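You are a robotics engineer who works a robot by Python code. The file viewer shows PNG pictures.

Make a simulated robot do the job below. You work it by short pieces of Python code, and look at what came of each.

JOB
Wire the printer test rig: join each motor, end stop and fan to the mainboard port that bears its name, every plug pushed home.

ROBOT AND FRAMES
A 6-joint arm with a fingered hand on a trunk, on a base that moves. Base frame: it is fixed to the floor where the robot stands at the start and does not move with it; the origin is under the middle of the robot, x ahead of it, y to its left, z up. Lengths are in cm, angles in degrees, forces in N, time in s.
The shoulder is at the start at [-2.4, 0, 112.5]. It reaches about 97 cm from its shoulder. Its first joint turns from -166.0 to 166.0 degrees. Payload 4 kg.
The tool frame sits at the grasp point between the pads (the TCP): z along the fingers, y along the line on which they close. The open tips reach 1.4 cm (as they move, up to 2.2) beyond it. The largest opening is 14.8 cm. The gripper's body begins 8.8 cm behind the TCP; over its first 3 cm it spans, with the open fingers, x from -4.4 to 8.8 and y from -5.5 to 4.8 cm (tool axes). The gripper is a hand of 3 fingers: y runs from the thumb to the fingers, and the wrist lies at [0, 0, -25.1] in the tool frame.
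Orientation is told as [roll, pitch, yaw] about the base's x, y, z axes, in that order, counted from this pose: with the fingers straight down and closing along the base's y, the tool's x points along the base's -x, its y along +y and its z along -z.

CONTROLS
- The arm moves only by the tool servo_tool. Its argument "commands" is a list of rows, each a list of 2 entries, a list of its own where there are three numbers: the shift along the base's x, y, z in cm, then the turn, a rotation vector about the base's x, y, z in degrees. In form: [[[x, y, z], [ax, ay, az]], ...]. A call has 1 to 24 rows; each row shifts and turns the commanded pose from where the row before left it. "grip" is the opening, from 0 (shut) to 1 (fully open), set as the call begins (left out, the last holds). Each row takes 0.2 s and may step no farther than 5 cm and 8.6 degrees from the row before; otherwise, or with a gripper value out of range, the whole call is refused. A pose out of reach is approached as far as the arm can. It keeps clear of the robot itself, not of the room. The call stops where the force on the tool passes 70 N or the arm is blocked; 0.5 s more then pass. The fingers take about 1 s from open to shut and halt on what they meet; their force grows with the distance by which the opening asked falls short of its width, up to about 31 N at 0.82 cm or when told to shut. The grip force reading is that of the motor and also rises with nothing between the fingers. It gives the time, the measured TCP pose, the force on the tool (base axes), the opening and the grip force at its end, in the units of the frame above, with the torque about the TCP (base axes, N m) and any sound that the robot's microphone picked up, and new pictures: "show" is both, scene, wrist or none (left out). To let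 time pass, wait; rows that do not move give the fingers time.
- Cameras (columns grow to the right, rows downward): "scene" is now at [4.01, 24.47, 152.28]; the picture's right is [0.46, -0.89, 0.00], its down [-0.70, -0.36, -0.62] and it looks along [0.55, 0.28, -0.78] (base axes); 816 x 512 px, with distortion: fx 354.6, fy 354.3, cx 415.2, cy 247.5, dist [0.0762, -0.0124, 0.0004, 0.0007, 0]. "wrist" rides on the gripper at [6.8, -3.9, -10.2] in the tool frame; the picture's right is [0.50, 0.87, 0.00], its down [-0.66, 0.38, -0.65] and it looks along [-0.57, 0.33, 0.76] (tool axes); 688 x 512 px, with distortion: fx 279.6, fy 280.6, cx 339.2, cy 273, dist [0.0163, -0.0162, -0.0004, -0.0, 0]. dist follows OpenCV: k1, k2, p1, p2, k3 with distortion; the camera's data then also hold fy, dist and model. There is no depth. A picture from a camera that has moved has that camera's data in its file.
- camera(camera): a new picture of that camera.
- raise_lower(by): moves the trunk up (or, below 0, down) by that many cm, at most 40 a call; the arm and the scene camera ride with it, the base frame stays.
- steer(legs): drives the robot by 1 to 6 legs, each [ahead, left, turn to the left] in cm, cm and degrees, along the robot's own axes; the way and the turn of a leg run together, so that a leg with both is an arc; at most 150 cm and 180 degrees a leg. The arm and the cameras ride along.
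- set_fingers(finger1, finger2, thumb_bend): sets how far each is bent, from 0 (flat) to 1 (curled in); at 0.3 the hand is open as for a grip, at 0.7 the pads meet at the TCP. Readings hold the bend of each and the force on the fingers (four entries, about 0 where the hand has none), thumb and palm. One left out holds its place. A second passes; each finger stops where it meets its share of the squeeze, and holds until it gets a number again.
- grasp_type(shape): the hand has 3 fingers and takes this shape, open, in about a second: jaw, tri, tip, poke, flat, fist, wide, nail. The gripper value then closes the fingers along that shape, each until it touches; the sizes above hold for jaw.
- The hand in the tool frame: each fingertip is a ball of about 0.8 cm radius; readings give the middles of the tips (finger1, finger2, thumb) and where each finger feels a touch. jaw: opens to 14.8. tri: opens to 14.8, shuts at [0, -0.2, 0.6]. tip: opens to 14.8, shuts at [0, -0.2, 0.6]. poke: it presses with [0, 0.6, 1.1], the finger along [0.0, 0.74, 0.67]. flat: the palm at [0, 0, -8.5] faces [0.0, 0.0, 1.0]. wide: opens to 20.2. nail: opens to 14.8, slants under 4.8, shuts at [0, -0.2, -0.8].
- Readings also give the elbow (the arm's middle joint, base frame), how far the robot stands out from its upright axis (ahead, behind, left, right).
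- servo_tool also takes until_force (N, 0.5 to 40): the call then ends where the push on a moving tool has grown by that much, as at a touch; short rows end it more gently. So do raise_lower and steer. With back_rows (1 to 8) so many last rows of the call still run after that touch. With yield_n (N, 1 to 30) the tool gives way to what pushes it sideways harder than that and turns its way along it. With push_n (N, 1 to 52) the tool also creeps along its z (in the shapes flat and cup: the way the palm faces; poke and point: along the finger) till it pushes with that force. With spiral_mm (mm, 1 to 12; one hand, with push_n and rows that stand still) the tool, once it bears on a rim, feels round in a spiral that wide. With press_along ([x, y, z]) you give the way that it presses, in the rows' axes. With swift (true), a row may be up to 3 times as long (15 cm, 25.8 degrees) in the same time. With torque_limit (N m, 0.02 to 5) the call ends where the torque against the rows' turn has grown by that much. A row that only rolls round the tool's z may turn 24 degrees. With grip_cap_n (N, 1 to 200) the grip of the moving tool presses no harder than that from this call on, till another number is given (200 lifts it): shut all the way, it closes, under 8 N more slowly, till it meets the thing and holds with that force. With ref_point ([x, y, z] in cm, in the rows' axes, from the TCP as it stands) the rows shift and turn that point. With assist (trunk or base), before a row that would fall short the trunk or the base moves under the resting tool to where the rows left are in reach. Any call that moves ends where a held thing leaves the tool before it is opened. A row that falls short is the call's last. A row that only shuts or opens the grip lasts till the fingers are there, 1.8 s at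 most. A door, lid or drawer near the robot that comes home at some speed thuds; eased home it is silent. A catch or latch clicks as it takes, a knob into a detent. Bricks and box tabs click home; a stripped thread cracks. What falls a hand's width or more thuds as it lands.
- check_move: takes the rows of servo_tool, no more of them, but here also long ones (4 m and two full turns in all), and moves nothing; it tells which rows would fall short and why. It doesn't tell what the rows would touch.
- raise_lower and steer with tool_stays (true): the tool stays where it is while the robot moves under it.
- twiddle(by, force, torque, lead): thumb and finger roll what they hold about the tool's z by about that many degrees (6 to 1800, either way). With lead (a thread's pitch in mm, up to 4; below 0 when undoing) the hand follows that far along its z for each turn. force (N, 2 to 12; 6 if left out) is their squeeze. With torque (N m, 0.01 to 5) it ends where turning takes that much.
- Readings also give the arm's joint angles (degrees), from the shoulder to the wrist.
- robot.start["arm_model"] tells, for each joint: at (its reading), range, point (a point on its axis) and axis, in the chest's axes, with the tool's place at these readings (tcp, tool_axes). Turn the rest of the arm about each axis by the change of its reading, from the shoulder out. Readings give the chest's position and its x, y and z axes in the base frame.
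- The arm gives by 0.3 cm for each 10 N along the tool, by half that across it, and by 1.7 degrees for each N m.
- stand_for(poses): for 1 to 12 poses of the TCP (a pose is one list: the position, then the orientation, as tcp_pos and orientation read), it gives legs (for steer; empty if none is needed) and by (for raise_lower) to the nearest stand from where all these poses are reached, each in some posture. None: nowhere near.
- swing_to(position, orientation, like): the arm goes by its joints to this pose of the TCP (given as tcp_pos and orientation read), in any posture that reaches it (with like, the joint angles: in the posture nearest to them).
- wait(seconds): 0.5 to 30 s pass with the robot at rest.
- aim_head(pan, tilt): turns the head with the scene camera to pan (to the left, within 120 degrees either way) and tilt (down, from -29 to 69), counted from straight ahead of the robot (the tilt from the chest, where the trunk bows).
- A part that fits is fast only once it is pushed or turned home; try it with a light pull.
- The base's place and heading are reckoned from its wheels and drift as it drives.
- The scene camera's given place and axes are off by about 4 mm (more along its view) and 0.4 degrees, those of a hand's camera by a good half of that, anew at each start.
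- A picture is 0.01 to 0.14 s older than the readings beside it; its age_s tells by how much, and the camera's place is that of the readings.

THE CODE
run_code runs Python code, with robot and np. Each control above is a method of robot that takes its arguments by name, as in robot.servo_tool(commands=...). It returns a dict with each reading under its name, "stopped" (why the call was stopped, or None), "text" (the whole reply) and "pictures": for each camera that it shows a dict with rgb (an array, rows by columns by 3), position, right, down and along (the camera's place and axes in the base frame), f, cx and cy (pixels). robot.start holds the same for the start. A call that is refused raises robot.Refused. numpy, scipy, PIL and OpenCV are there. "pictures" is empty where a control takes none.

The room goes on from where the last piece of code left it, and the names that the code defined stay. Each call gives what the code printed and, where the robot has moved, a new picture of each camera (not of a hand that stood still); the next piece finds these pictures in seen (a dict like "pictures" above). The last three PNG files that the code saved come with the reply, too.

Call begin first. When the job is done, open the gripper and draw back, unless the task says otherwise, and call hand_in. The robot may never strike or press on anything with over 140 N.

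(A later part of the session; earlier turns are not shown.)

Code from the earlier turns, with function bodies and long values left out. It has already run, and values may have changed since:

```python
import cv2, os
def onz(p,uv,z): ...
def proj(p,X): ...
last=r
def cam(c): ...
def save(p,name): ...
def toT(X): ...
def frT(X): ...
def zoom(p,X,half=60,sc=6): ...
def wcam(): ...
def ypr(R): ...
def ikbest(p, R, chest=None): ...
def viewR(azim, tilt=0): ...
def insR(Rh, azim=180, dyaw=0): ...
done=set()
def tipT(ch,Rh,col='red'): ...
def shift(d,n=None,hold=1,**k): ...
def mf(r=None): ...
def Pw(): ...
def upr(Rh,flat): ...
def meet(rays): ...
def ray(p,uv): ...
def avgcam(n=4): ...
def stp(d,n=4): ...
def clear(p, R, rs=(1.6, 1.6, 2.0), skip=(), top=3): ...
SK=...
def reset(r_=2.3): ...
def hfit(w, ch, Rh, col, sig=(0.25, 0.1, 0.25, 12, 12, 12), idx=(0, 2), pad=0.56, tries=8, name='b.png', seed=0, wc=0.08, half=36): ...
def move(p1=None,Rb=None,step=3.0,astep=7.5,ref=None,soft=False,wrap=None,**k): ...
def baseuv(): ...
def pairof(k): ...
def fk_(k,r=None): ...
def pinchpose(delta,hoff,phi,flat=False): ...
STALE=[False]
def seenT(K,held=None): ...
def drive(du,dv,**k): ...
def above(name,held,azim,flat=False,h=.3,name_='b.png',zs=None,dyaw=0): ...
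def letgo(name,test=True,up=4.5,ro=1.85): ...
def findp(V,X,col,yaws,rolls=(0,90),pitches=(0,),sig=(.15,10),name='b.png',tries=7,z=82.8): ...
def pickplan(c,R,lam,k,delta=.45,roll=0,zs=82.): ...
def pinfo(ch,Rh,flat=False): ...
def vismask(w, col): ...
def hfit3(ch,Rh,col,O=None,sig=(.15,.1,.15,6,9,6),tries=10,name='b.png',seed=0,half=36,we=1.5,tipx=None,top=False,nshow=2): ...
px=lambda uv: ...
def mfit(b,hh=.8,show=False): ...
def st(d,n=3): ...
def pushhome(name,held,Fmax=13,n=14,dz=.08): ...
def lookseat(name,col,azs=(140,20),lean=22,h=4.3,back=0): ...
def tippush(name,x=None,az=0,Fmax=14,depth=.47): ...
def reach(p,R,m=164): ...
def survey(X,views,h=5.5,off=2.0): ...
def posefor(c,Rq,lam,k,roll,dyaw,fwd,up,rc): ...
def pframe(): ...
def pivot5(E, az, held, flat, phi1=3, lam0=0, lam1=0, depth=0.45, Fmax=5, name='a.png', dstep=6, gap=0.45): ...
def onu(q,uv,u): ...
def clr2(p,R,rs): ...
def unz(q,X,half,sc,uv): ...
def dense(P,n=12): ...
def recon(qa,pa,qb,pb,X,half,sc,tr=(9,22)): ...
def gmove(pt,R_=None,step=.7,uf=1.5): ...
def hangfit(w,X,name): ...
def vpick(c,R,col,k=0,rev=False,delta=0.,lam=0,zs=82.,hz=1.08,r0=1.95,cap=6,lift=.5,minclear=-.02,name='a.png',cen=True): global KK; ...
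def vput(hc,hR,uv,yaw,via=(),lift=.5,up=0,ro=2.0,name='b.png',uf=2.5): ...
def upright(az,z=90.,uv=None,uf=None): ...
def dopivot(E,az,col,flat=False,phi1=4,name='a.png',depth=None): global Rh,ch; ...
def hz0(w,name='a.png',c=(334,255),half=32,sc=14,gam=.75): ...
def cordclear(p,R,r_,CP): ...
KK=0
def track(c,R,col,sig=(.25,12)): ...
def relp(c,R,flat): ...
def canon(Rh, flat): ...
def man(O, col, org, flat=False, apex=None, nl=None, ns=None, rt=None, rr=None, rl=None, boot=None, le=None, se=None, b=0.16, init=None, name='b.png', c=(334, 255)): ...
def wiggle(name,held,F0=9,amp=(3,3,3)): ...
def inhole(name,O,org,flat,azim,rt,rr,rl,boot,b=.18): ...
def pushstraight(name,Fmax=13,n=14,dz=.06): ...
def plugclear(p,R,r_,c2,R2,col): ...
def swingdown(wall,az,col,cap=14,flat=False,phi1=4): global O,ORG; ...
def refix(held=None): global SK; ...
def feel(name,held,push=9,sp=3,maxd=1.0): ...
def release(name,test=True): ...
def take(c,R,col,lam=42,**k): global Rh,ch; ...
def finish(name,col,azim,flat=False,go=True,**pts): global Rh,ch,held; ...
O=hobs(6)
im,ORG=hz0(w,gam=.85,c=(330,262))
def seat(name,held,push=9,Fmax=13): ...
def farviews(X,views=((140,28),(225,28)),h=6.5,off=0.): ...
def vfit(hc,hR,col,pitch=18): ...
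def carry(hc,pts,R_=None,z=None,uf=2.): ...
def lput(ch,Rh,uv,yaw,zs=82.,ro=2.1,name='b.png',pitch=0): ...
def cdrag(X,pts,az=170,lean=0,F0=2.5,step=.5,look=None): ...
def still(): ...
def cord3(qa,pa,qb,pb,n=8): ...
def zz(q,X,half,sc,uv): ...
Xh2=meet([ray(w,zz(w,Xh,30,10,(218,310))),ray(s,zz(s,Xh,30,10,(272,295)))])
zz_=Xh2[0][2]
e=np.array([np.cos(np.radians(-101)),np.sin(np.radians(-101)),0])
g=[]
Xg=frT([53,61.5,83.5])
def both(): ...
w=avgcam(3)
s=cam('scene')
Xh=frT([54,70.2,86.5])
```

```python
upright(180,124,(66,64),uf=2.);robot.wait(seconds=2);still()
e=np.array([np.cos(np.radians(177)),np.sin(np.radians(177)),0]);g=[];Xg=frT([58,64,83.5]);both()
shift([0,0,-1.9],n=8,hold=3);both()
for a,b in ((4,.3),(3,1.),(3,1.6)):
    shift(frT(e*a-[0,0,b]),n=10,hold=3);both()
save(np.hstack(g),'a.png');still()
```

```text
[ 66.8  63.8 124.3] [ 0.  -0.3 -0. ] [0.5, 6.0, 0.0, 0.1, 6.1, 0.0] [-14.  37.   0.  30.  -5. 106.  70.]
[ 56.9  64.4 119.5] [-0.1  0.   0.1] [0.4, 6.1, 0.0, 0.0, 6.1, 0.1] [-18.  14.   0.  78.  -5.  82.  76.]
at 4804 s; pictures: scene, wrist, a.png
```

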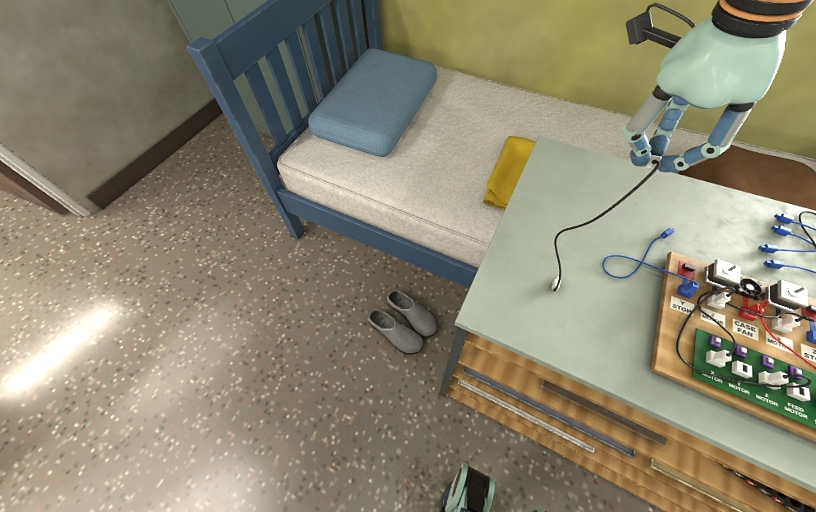

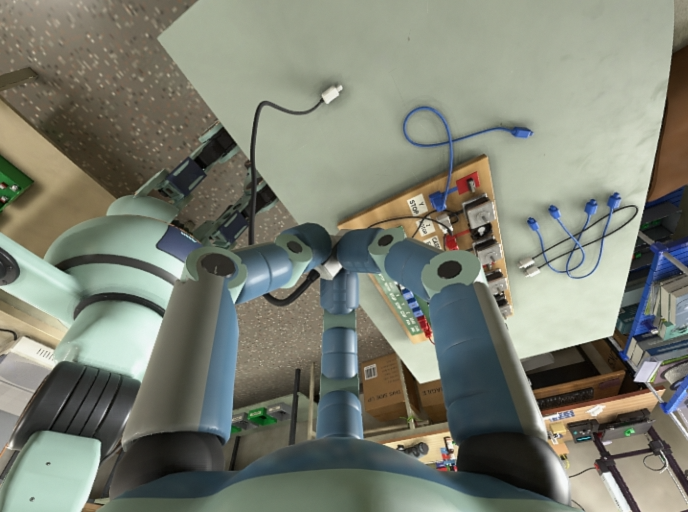

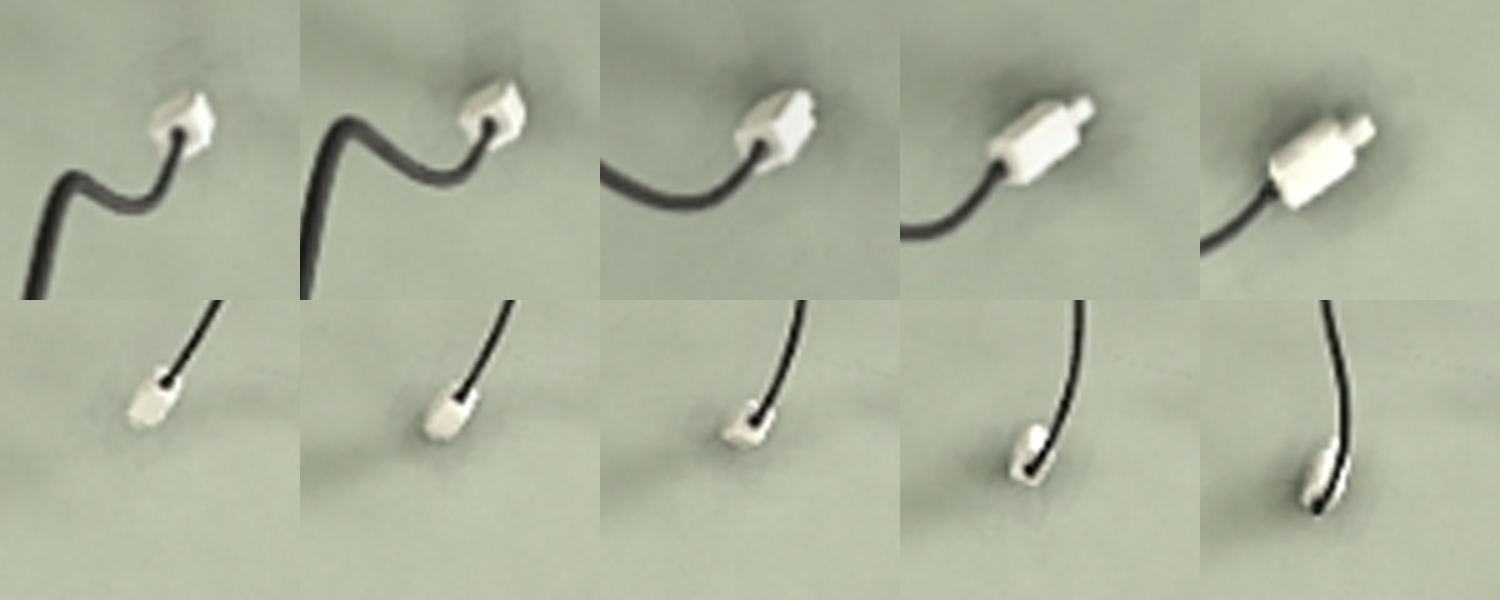

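```python
g=[];Xg=frT([56,62,83])
for pt in ((56,54,117.3),(55.5,44,112),(54,36,105.5)):
    upright(180,pt[2],pt[:2],uf=2.);still();both()
drive(-4,-12,tool_stays=True);still();both()
save(np.hstack(g),'a.png')
```

```text
[ 56.5  54.1 117.8] [-0.  -0.3  0. ] [0.4, 6.1, 0.1, 0.1, 6.1, 0.0] [-3. 10.  0. 85.  1. 77. 60.]
[ 56.3  44.  112.5] [-0.1  0.1  0.1] [0.5, 6.3, 0.1, 0.0, 6.2, 0.0] [10. 13.  0. 91.  3. 70. 47.]
[ 54.7  35.9 106.1] [-0.1  0.3 -0.3] [0.6, 6.2, 0.1, 0.1, 6.4, 0.0] [18. 16.  0. 97.  2. 59. 43.]
base [ 5.31 39.53] 24.1 None
[ 54.6  35.8 106.1] [ 0.2  0.  -0.2] [0.4, 6.3, 0.1, 0.0, 6.4, 0.1] [ 4. 18.  0. 93. -1. 60. 59.]
at 4827 s; pictures: scene, wrist, a.png
```

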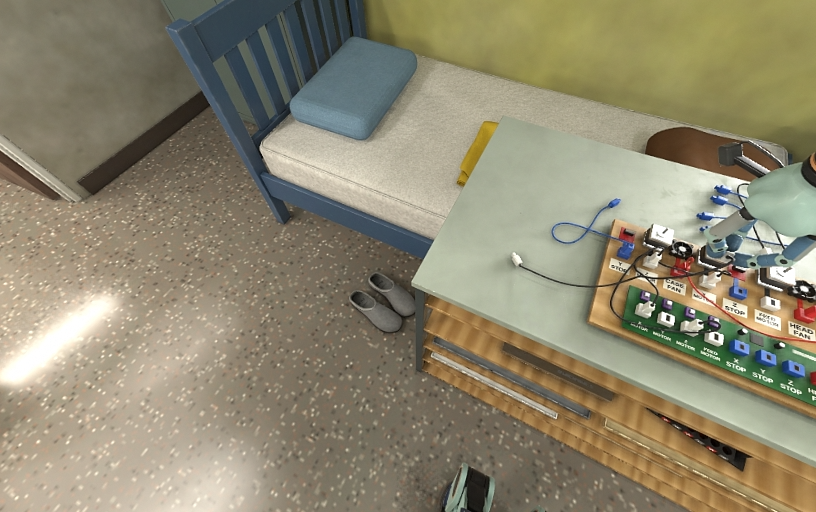

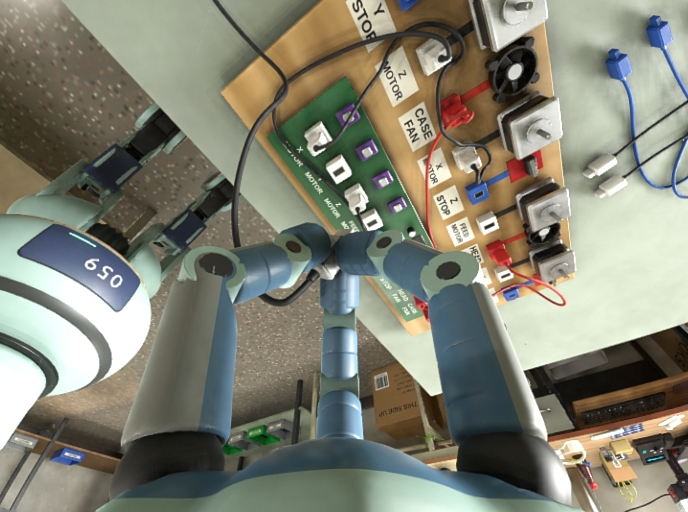

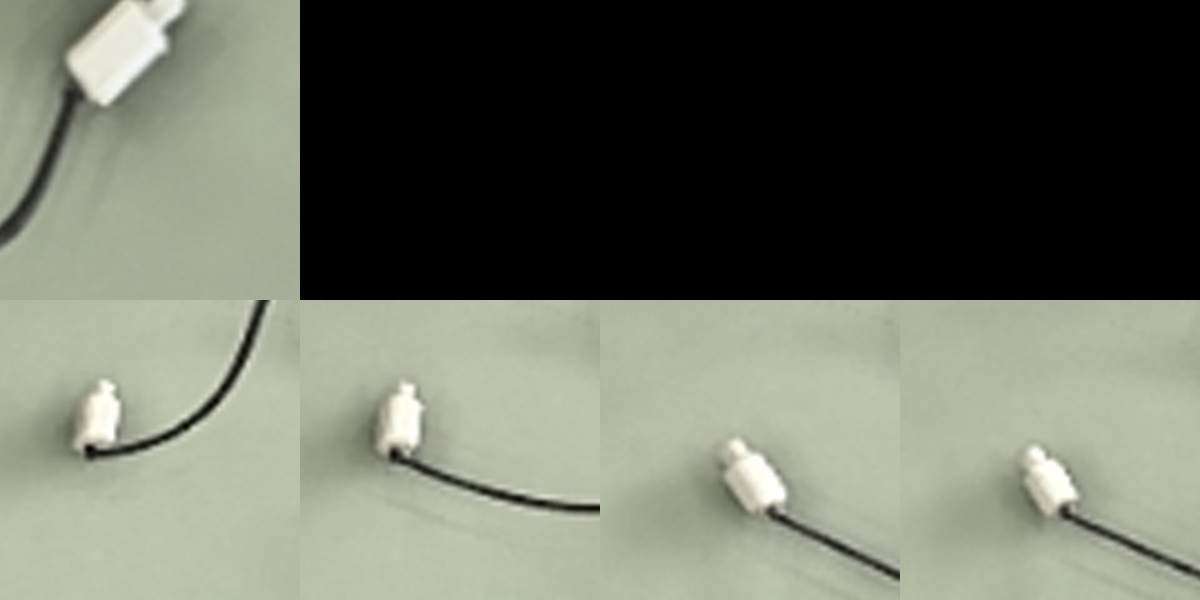

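```python
upright(180,99,(52,30),uf=2.);upright(180,94,(49,27),uf=2.);still();fk_(0)
ch,Rh=hfit(avgcam(),*pinchpose(.55,.28,32),'white',sig=(.15,.15,.15,12,8,8),idx=pairof(KK),pad=.6);print(np.round(pinfo(ch,Rh),2));held=(ch,Rh,'white')
w=refix(held);print(STALE,SK['pFM'].round(2))
im=cv2.resize(w['rgb'],None,fx=2,fy=2,interpolation=cv2.INTER_CUBIC)
for k_,p_ in SK.items():
    q=proj(w,frT(p_))[0];cv2.circle(im,(int(q[0]*2+1),int(q[1]*2+1)),3,(0,255,0),-1)
save(im,'a.png');s=cam('scene');save(zoom(s,frT([54,30,85]),80,6)[0],'c.png')
```

```text
[49.6 26.8 94.8] [ 0.1  0.  -0.2] [0.1, 6.4, 0.0, 0.0, 6.4, 0.0] [ 16.  24.   0. 106.   6.  43.  40.]
tips [[0.61, 0.0, 0.2], [-0.7, 1.15, 0.47], [-0.66, -1.24, 0.62]] touch [None, [-0.68, 0.5, 0.52], [-0.69, -0.59, 0.45]] ff [0.1, 6.4, 6.4] gf 6.8 F [ 0.1  0.  -0.2]
-2.1 {'c': [-0.67, 0.04, 1.25], 'phi': 19.1, 'yaw': 7.7, 'roll': 0.9}
-2.1 {'c': [-0.58, 0.0, 1.19], 'phi': 18.9, 'yaw': 8.5, 'roll': 2.4}
-2.0 {'c': [-0.63, -0.04, 1.11], 'phi': 19.1, 'yaw': 7.6, 'roll': 0.9}
pinch in plug [[-0.59, -1.2, 0.25], [-0.76, 1.19, 0.2]]
[ 0.67  0.23 19.08]
[False] [52.98 24.84 85.74]
at 4834 s; pictures: scene, wrist, b.png, a.png, c.png
```

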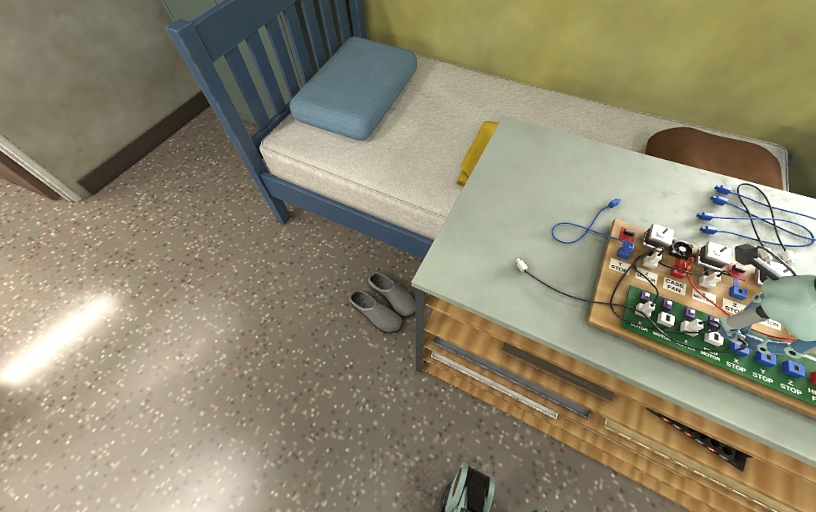

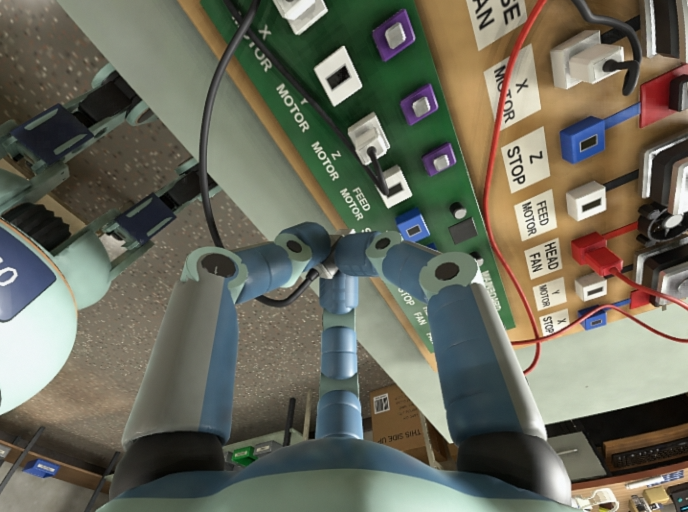

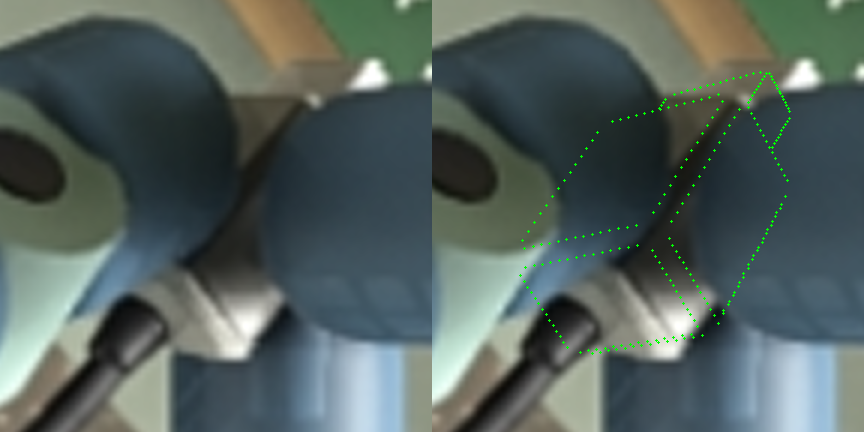

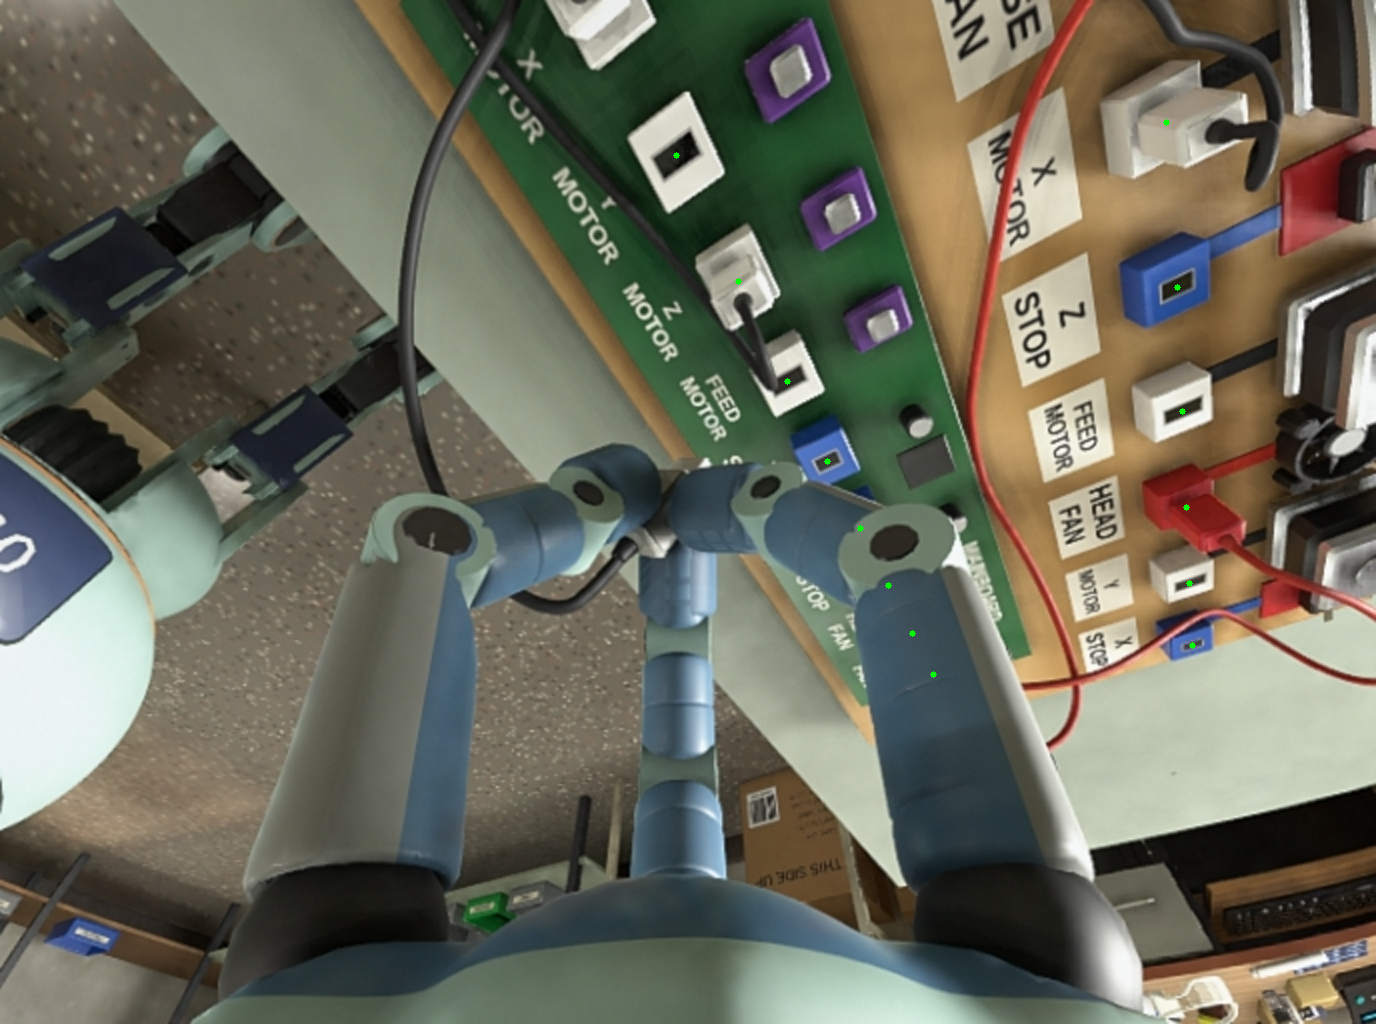

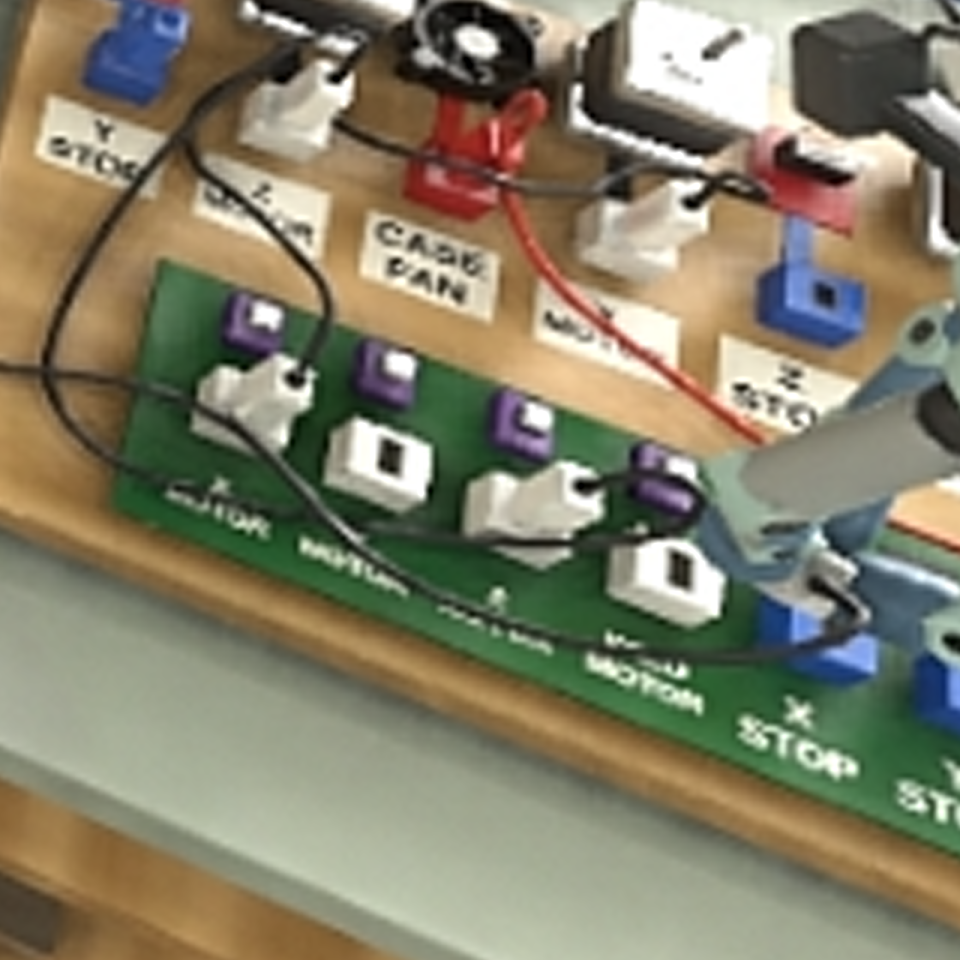

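```python
pa=np.array([(745,303),(757,345),(772,386),(745,345),(700,280),(640,222),(560,140),(490,70)])/2
pb=[zz(s,frT([54,30,85]),80,6,q) for q in ((588,486),(640,474),(690,490),(697,515),(660,535),(560,543),(460,540),(350,528),(220,500),(120,462))]
C3=cord3(w,pa,s,pb);print(C3[::5].round(1))
ch,Rh=hfit(avgcam(),*pinchpose(.55,.28,38),'white',sig=(.1,.1,.1,4,4,4),idx=pairof(KK),pad=.6);print(np.round(pinfo(ch,Rh),2))
```

```text
[[53.1 28.9 89.   0. ]
 [53.  28.5 89.9  0. ]
 [52.9 27.8 90.1  0. ]
 [52.8 26.8 89.3  0.3]
 [52.6 27.1 88.9  0. ]
 [52.4 27.7 87.4  0. ]
 [52.  28.9 86.1  0. ]
 [51.6 30.2 85.6  0.1]
 [51.1 31.7 85.3  0. ]
 [50.5 33.6 85.2  0.1]
 [50.  35.3 85.1  0.1]
 [49.6 36.6 85.3  0.1]]
-3.7 {'c': [-0.53, -0.01, 1.18], 'phi': 36.9, 'yaw': 2.9, 'roll': -3.4}
-3.5 {'c': [-0.59, -0.02, 1.22], 'phi': 38.6, 'yaw': 3.9, 'roll': -4.1}
-3.4 {'c': [-0.6, -0.0, 1.25], 'phi': 39.2, 'yaw': 3.7, 'roll': -4.2}
pinch in plug [[-0.61, -1.21, 0.22], [-0.59, 1.19, 0.31]]
[ 0.6   0.27 36.89]
at 4834 s; pictures: b.png
```

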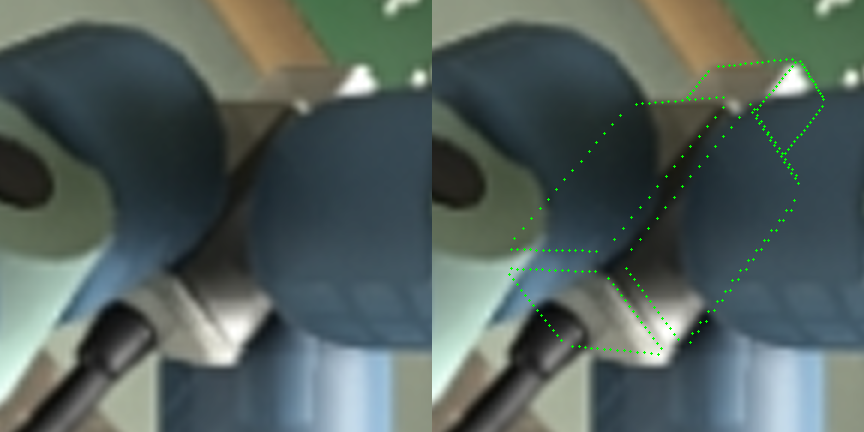

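```python
swingdown('pXS',180,'white')
```

```text
delta,hoff,phi 0.6 0.27 37
wall at 1.44 nominal 1.71 height 1.44 1.51
[(1.4, 0.7, 5.4, 0.0), (1.1, -0.3, 5.6, 0.1), (1.1, -0.3, 5.6, 0.0), (1.2, 0.1, 5.9, 0.1), (1.4, 0.4, 5.9, 0.0)]
tips [[0.54, 0.02, 0.11], [-0.62, 1.07, 0.54], [-0.65, -1.16, 0.54]] touch [None, [-0.64, 0.77, 0.55], [-0.67, -0.52, 0.52]] ff [0.1, 5.8, 5.9] gf 7.1 F [-0.2  0.1 -0.6]
-5.1 {'c': [-0.7, 0.01, 1.34], 'phi': 6.8, 'yaw': 6.1, 'roll': 4.9}
-4.8 {'c': [-0.68, -0.03, 1.21], 'phi': 7.6, 'yaw': 5.3, 'roll': 4.2}
-4.2 {'c': [-0.83, -0.0, 1.24], 'phi': 13.4, 'yaw': 4.8, 'roll': -0.2}
pinch in plug [[-0.66, -1.12, 0.27], [-0.9, 1.09, 0.05]]
tips [[0.35, 0.03, 0.04], [-0.62, 1.07, 0.54], [-0.65, -1.16, 0.54]] touch [[-0.25, 0.1, 0.26], [-0.5, 0.62, 0.51], [-0.69, -0.58, 0.48]] ff [1.8, 8.7, 8.6] gf 9.6 F [ 0.  -0.1 -0.1]
[[-0.36, -0.04, 0.25], [-0.66, 0.62, 0.5], [-0.66, -0.56, 0.49]] [[0.27, -0.01, 0.02], [-0.68, 1.09, 0.54], [-0.65, -1.16, 0.54]] [ 2.4 11.4 11. ]
at 4859 s; pictures: scene, wrist, c.png, b.png, a.png
```

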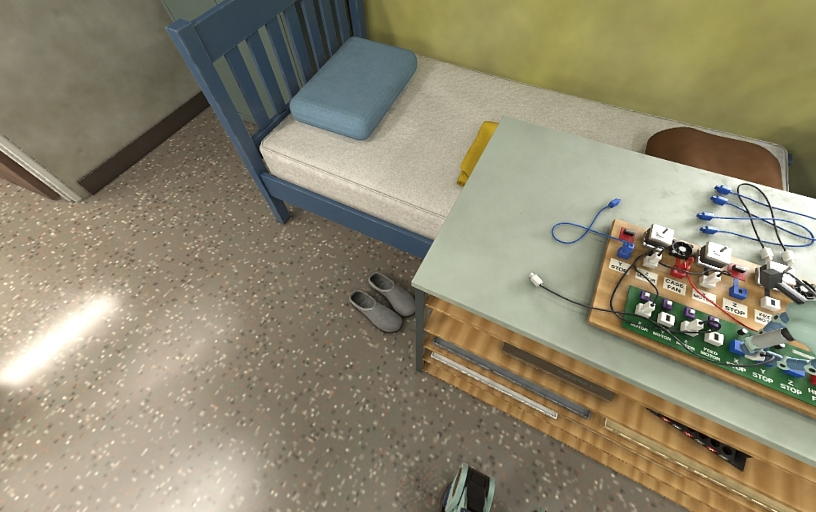

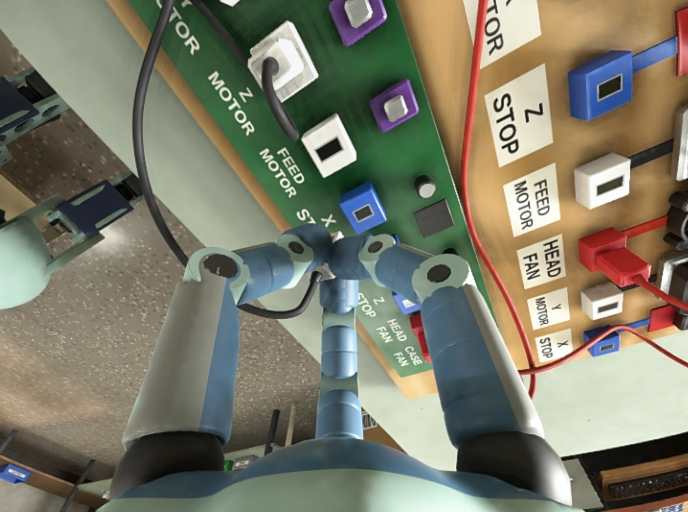

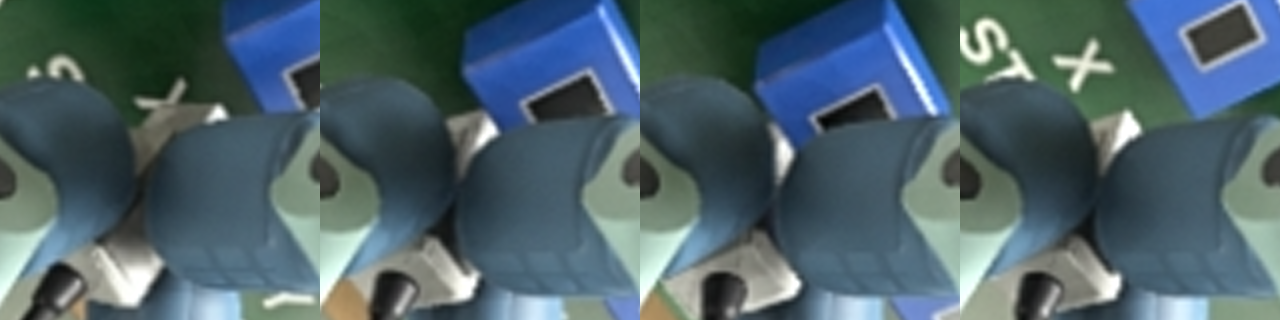

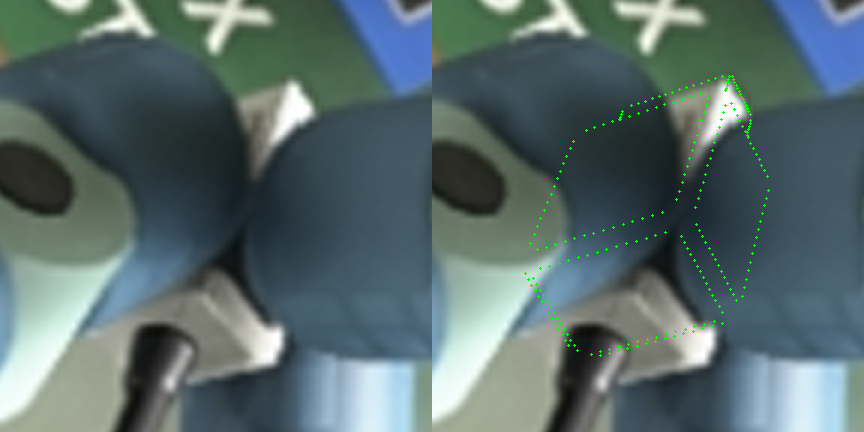

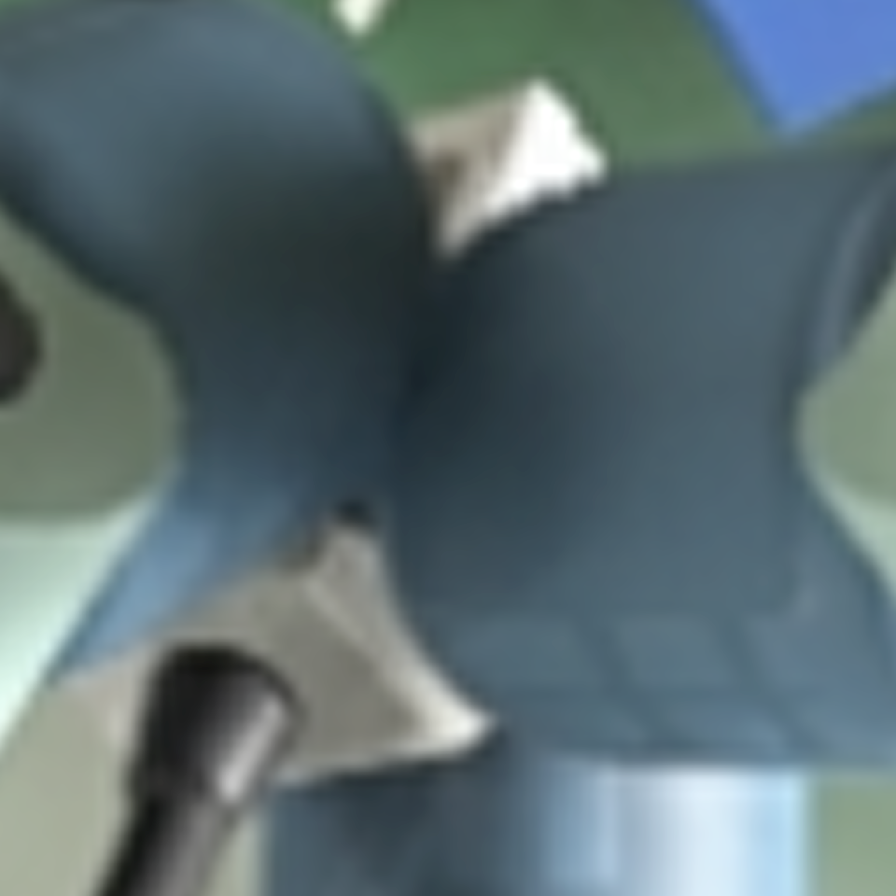

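```python
ch,Rh=man(O,'white',ORG,False,c=(333,257),name='c.png',apex=(540,82),nl=(415,128),ns=(590,160),rt=(305,585),rr=(432,735),boot=(222,712),le=(290,778));held=(ch,Rh,'white')
Ri=insR(upr(Rh,False),0);K=tipT(ch,Rh,'white');pf=frT(SK['pFM']-[0,0,.8])-Ri@K;print(clear(pf,Ri,(.55,1.2,1.3),skip=('pFM',),top=3),clear(pf,Ri,(1.8,1.8,1.8),skip=('pFM',),top=3))
move(frT(SK['pXS']+[0,0,1.3])-Ri@K,Ri,ref=K,step=.8,astep=4);Q,w=seenT(K,held);shift(frT(SK['pXS']+[0,0,.6]-Q),n=2,hold=2)
r=shift(frT(SK['pFM']-SK['pXS']),n=10,hold=3,until_force=2.);print(r['stopped'],mf().round(1))
w=above('pFM',held,0)
```

```text
1.8 {'c': [-0.95, 0.05, 1.11], 'phi': 17.5, 'yaw': 0.7, 'roll': -2.3} tip [-0.39  0.07  2.87] T [[-0.65, 0.05, 0.82], [-0.49, -0.6, 0.43], [-0.51, 0.59, 0.49]] sd [0.03 0.02 0.04 0.72 0.77 2.11] [-0.2, 0.4, -0.4, -0.3, 0.4, 1.0, 0.5, -1.0, -0.2, 0.1, 0.0, -0.0, -0.3, 0.2, -0.4, 0.1, 0.3, -0.4, 0.4, -0.3]
[(0.23, 'pZMplug', 'th3'), (1.35, 'pZM', 'th0'), (1.44, 'pXS', 'f20')] [(-0.08, 'pZMplug', 'th2'), (1.08, 'pcb', 'f10'), (1.09, 'pZM', 'th0')]
None [-0.3 -0.3  0.1]
tip-hole [-0.02  0.01  0.3 ] tilt [-0.  -0.3] twist -0.1 F [-0.  -0.5  0.5]
at 4868 s; pictures: scene, wrist, c.png, b.png
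```

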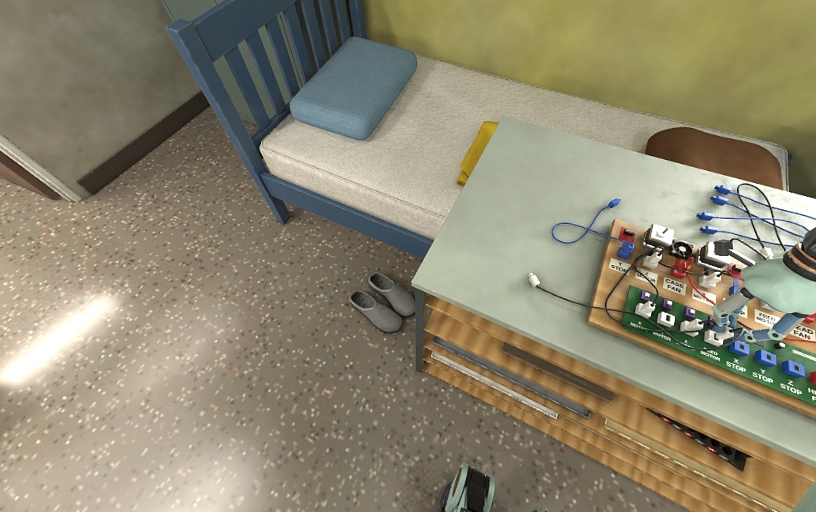

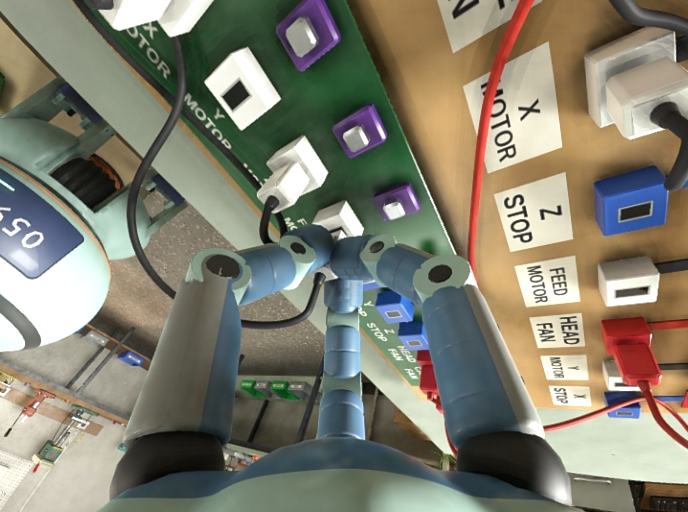

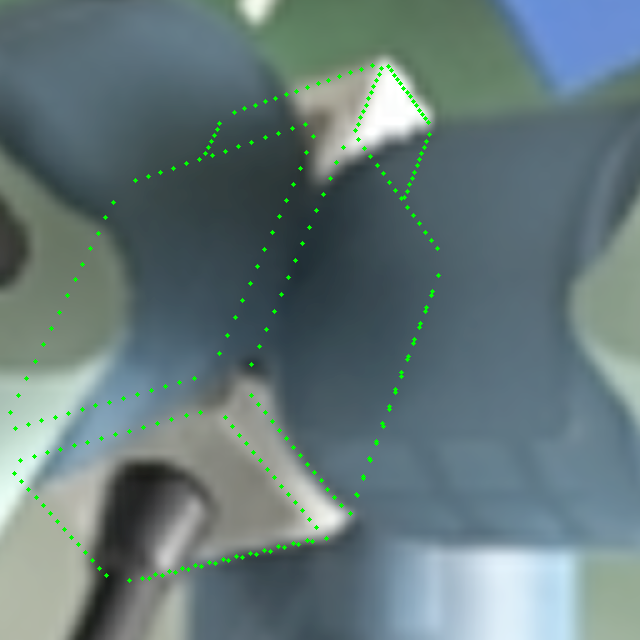

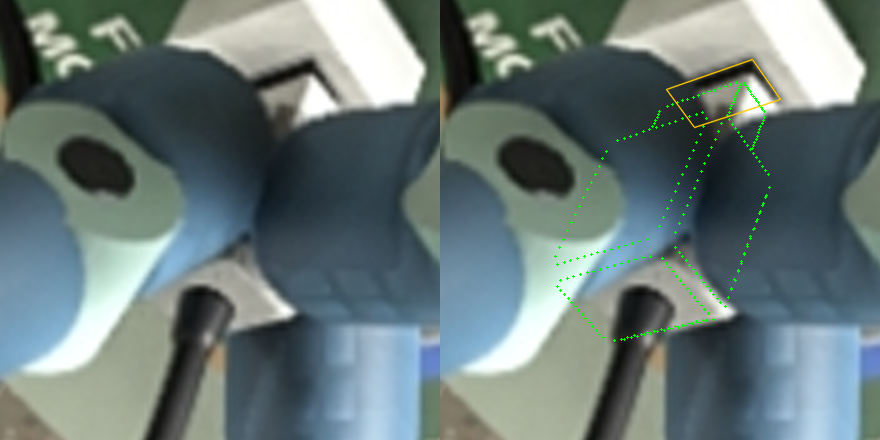

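```python
print(seat('pFM',held))
```

```text
touch [-0.08 -0.14 -0.04] [ 0.5 -0.3  1.9]
[]
after [ 0.2   0.11 -0.52] [ 0.4 -3.7  6.6]
tips [[0.14, 0.01, 0.1], [-0.38, 1.21, 0.56], [-0.63, -1.02, 0.53]] touch [[-0.23, 0.06, 0.28], [-0.37, 0.8, 0.55], [-0.43, -0.4, 0.55]] ff [8.0, 16.2, 12.8] gf 14.0 F [ 0.4 -3.7  6.6]
recentred [ 0.19  0.16 -0.43] [-0.3  -0.12  0.  ] [ 3.2 -1.8  3.1]
[[2.8, -2.0, 4.7], [2.2, -1.2, 4.8], [4.1, -1.1, 7.1], [3.3, -1.2, 8.3], [3.6, -1.5, 8.0], [4.8, -1.1, 9.7], [4.3, -1.0, 8.7], [4.0, -1.3, 9.4], [4.6, -0.8, 11.0], [4.8, -1.3, 11.2], [3.6, -1.7, 12.1], [3.5, -1.5, 12.8], [2.4, -0.2, 13.6]] snap False
tips [[0.14, 0.01, 0.1], [-0.38, 1.21, 0.56], [-0.63, -1.02, 0.53]] touch [[-0.39, 0.12, 0.28], [-0.31, 0.82, 0.59], [-0.5, -0.35, 0.61]] ff [9.7, 14.8, 15.5] gf 14.1 F [ 2.4 -0.2 13.6]
recentred [ 0.04  0.08 -0.63] [-0.34 -0.05  0.  ] [ 6.3 -0.7  2.4]
[[5.4, -0.8, 3.8], [5.8, -0.6, 4.0], [7.2, -0.6, 6.2], [7.7, -0.6, 8.0], [6.6, -1.4, 8.5]] snap True
tips [[0.13, 0.01, 0.17], [-0.38, 1.21, 0.56], [-0.63, -1.02, 0.53]] touch [[-0.17, 0.31, 0.64], [-0.22, 0.7, 0.61], [-0.42, -0.37, 0.56]] ff [13.1, 13.8, 13.4] gf 13.9 F [ 6.6 -1.4  8.5]
True
at 4908 s; pictures: scene, wrist, a.png
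```

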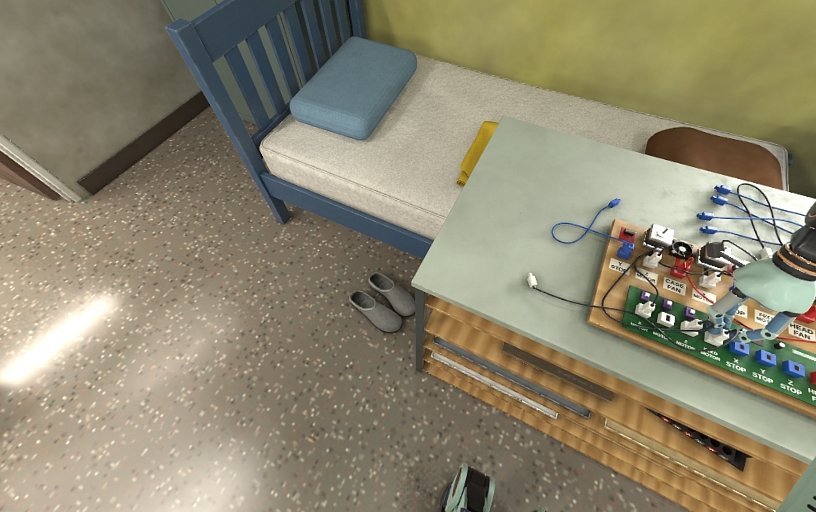

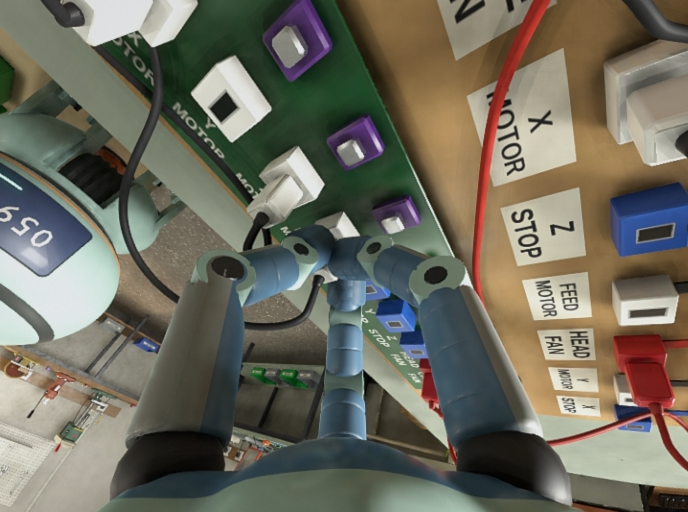

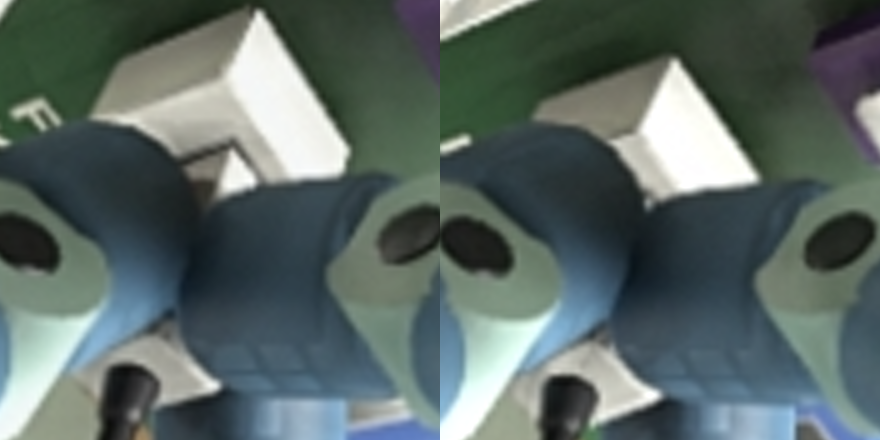

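```python
F=mf();stp(np.clip(np.r_[F[:2]*.04,max(0,F[2]-2)/28],-.2,.3),2);print(letgo('pFM',ro=1.65),done);shift([0,0,2],n=2);reset(2.8)
s=cam('scene');X=onz(s,[532,281],82.8);print(toT(X))
move(frT([50,45,97]),viewR(110,5))
V=survey(X,[(200,15),(110,15)],h=6)
c,R=findp(V,X,'white',(40,70),rolls=(0,90));print(toT(c).round(2),ypr(R).round())
p_,R_=pickplan(c,R,42,0);print(ikbest(p_,R_),clear(p_,R_,(2.15,)*3))
```

```text
push [2.1 0.3 5. ] []
pull [ 1.8  2.1 -1.7] []
tips [[1.6, 0.03, 0.6], [-0.9, 1.41, 0.62], [-0.89, -1.47, 0.62]] touch [] ff [0.0, 0.2, 0.0] gf 0.1 F [ 0.2 -0.2 -0.1]
up None [0.0, 0.0, 0.0, 0.1, 0.1, 0.0]
True {'pHF', 'pFM', 'pZM', 'pXM', 'dYS', 'dCF', 'dZM', 'dHF', 'dXM', 'pCF'}
[51.01 57.17 82.8 ]
efit [(-138, [50.75, 57.21, 82.82], [29.0, 2.0, -4.0]), (-135, [50.77, 57.19, 82.76], [31.0, 1.0, 3.0]), (-72, [50.79, 57.28, 82.81], [35.0, -4.0, 81.0])]
[50.75 57.21 82.82] [29.  2. -4.]
(array([ -15.,   36.,    0.,  134.,  167.,   39., -122.]), True) [(-0.11, 'table', 'f20'), (5.32, 'board', 'f27'), (11.03, 'pcb', 'f29')]
at 4929 s; pictures: scene, wrist, b.png
```

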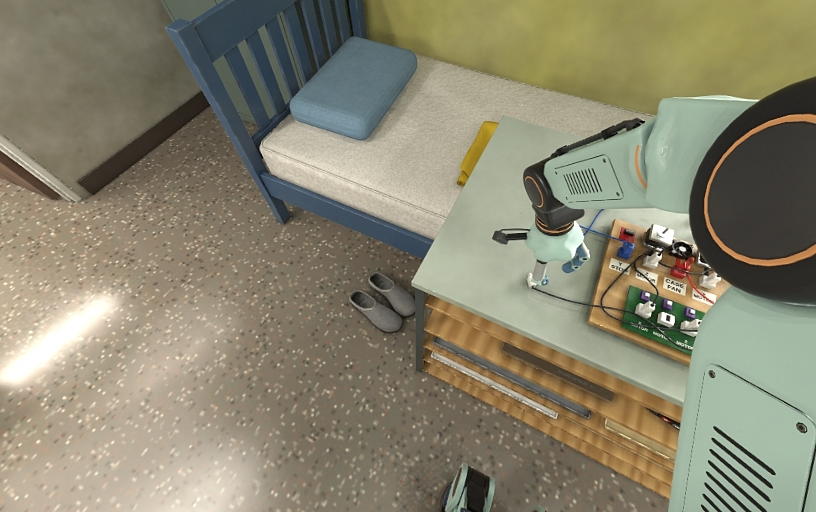

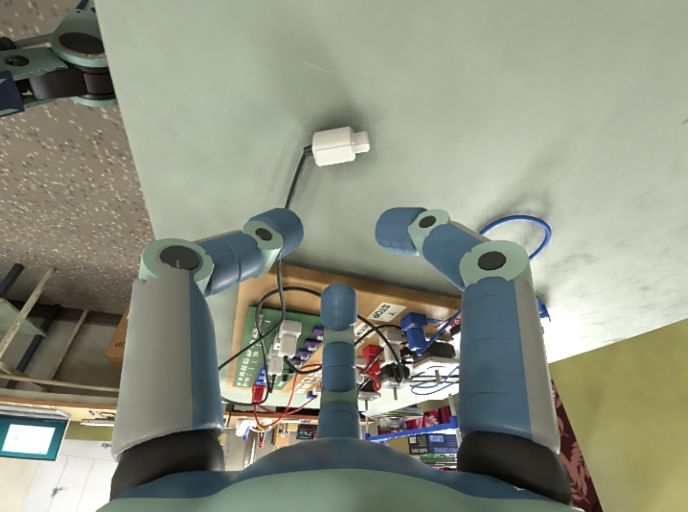

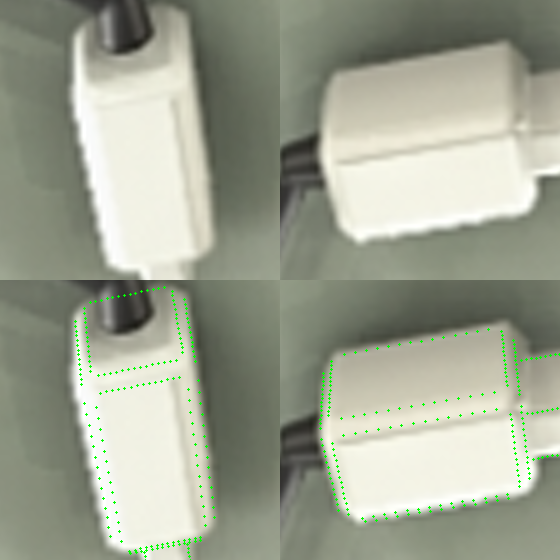

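```python
bu,bv=baseuv()
for u_ in (9,0,-8,-14):
  for v_ in (45,60,72,80):
    ck={'chest axes':last['chest axes'],'chest position':np.array(last['chest position'])+frT([u_-bu,v_-bv,0])};print(u_,v_,ikbest(p_,R_,ck),ikbest(*pickplan(c,R,34,0),ck)[0])
```

```text
9 45 (array([  -7.,   35.,    0.,  142.,  160.,   46., -124.]), True) [  -9.   32.    0.  138.  160.   31. -120.]
9 60 (array([  20.,   36.,    0.,  138.,  130.,   45., -119.]), True) [  17.   32.    0.  136.  127.   33. -111.]
9 72 (array([  37.,   39.,    0.,  128.,  104.,   44., -107.]), True) [ 34.  35.   0. 126.  99.  34. -98.]
9 80 (array([ 46.,  42.,   0., 117.,  89.,  46., -97.]), True) [ 42.  39.   0. 117.  83.  37. -88.]
0 45 (array([  -6.,   37.,    0.,  126.,  152.,   34., -115.]), True) [  -7.   36.    0.  122.  145.   20. -106.]
0 60 (array([  16.,   38.,    0.,  123.,  123.,   37., -104.]), True) [ 13.  36.   0. 120. 113.  26. -91.]
0 72 (array([ 31.,  42.,   0., 114., 100.,  39., -92.]), True) [ 28.  40.   0. 112.  88.  31. -79.]
0 80 (array([ 38.,  46.,   0., 104.,  86.,  43., -83.]), True) [ 36.  44.   0. 102.  75.  36. -70.]
-8 45 (array([  -5.,   42.,    0.,  111.,  140.,   25., -102.]), True) [ -6.  41.   0. 106. 117.  14. -78.]
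-8 60 (array([ 13.,  43.,   0., 108., 112.,  31., -88.]), True) [ 11.  42.   0. 104.  92.  23. -67.]
-8 72 (array([ 26.,  47.,   0.,  99.,  91.,  36., -76.]), True) [ 24.  46.   0.  96.  75.  31. -59.]
-8 80 (array([ 33.,  51.,   0.,  89.,  79.,  41., -68.]), True) [ 31.  50.   0.  87.  65.  37. -53.]
-14 45 (array([ -4.,  46.,   0.,  98., 123.,  19., -84.]), True) [ -6.  46.   0.  92.  80.  13. -41.]
-14 60 (array([ 12.,  48.,   0.,  95.,  99.,  28., -72.]), True) [ 10.  47.   0.  91.  73.  23. -45.]
-14 72 (array([ 23.,  52.,   0.,  86.,  82.,  35., -62.]), True) [ 21.  51.   0.  82.  63.  32. -43.]
-14 80 (array([ 30.,  56.,   0.,  75.,  71.,  41., -55.]), True) [ 28.  56.   0.  72.  56.  39. -39.]
at 4929 s; pictures: none, as the robot has not moved
```

```python
move(frT([52,55,97]),viewR(110,5))
r=robot.aim_head(pan=120,tilt=60);s=r['pictures']['scene'];im=s['rgb'].copy()
for u_,v_ in ((0,70),(5,40)):
  for a in np.arange(0,360,10):
    q=proj(s,frT([u_+36*np.cos(np.radians(a)),v_+36*np.sin(np.radians(a)),10]))[0]
    if 0<q[0]<816 and 0<q[1]<512: cv2.circle(im,(int(q[0]),int(q[1])),2,(255,0,0) if v_==70 else (0,255,0),-1)
save(im,'a.png');robot.aim_head(pan=10,tilt=58)
```

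```text
at 4935 s; pictures: scene, wrist, a.png
```

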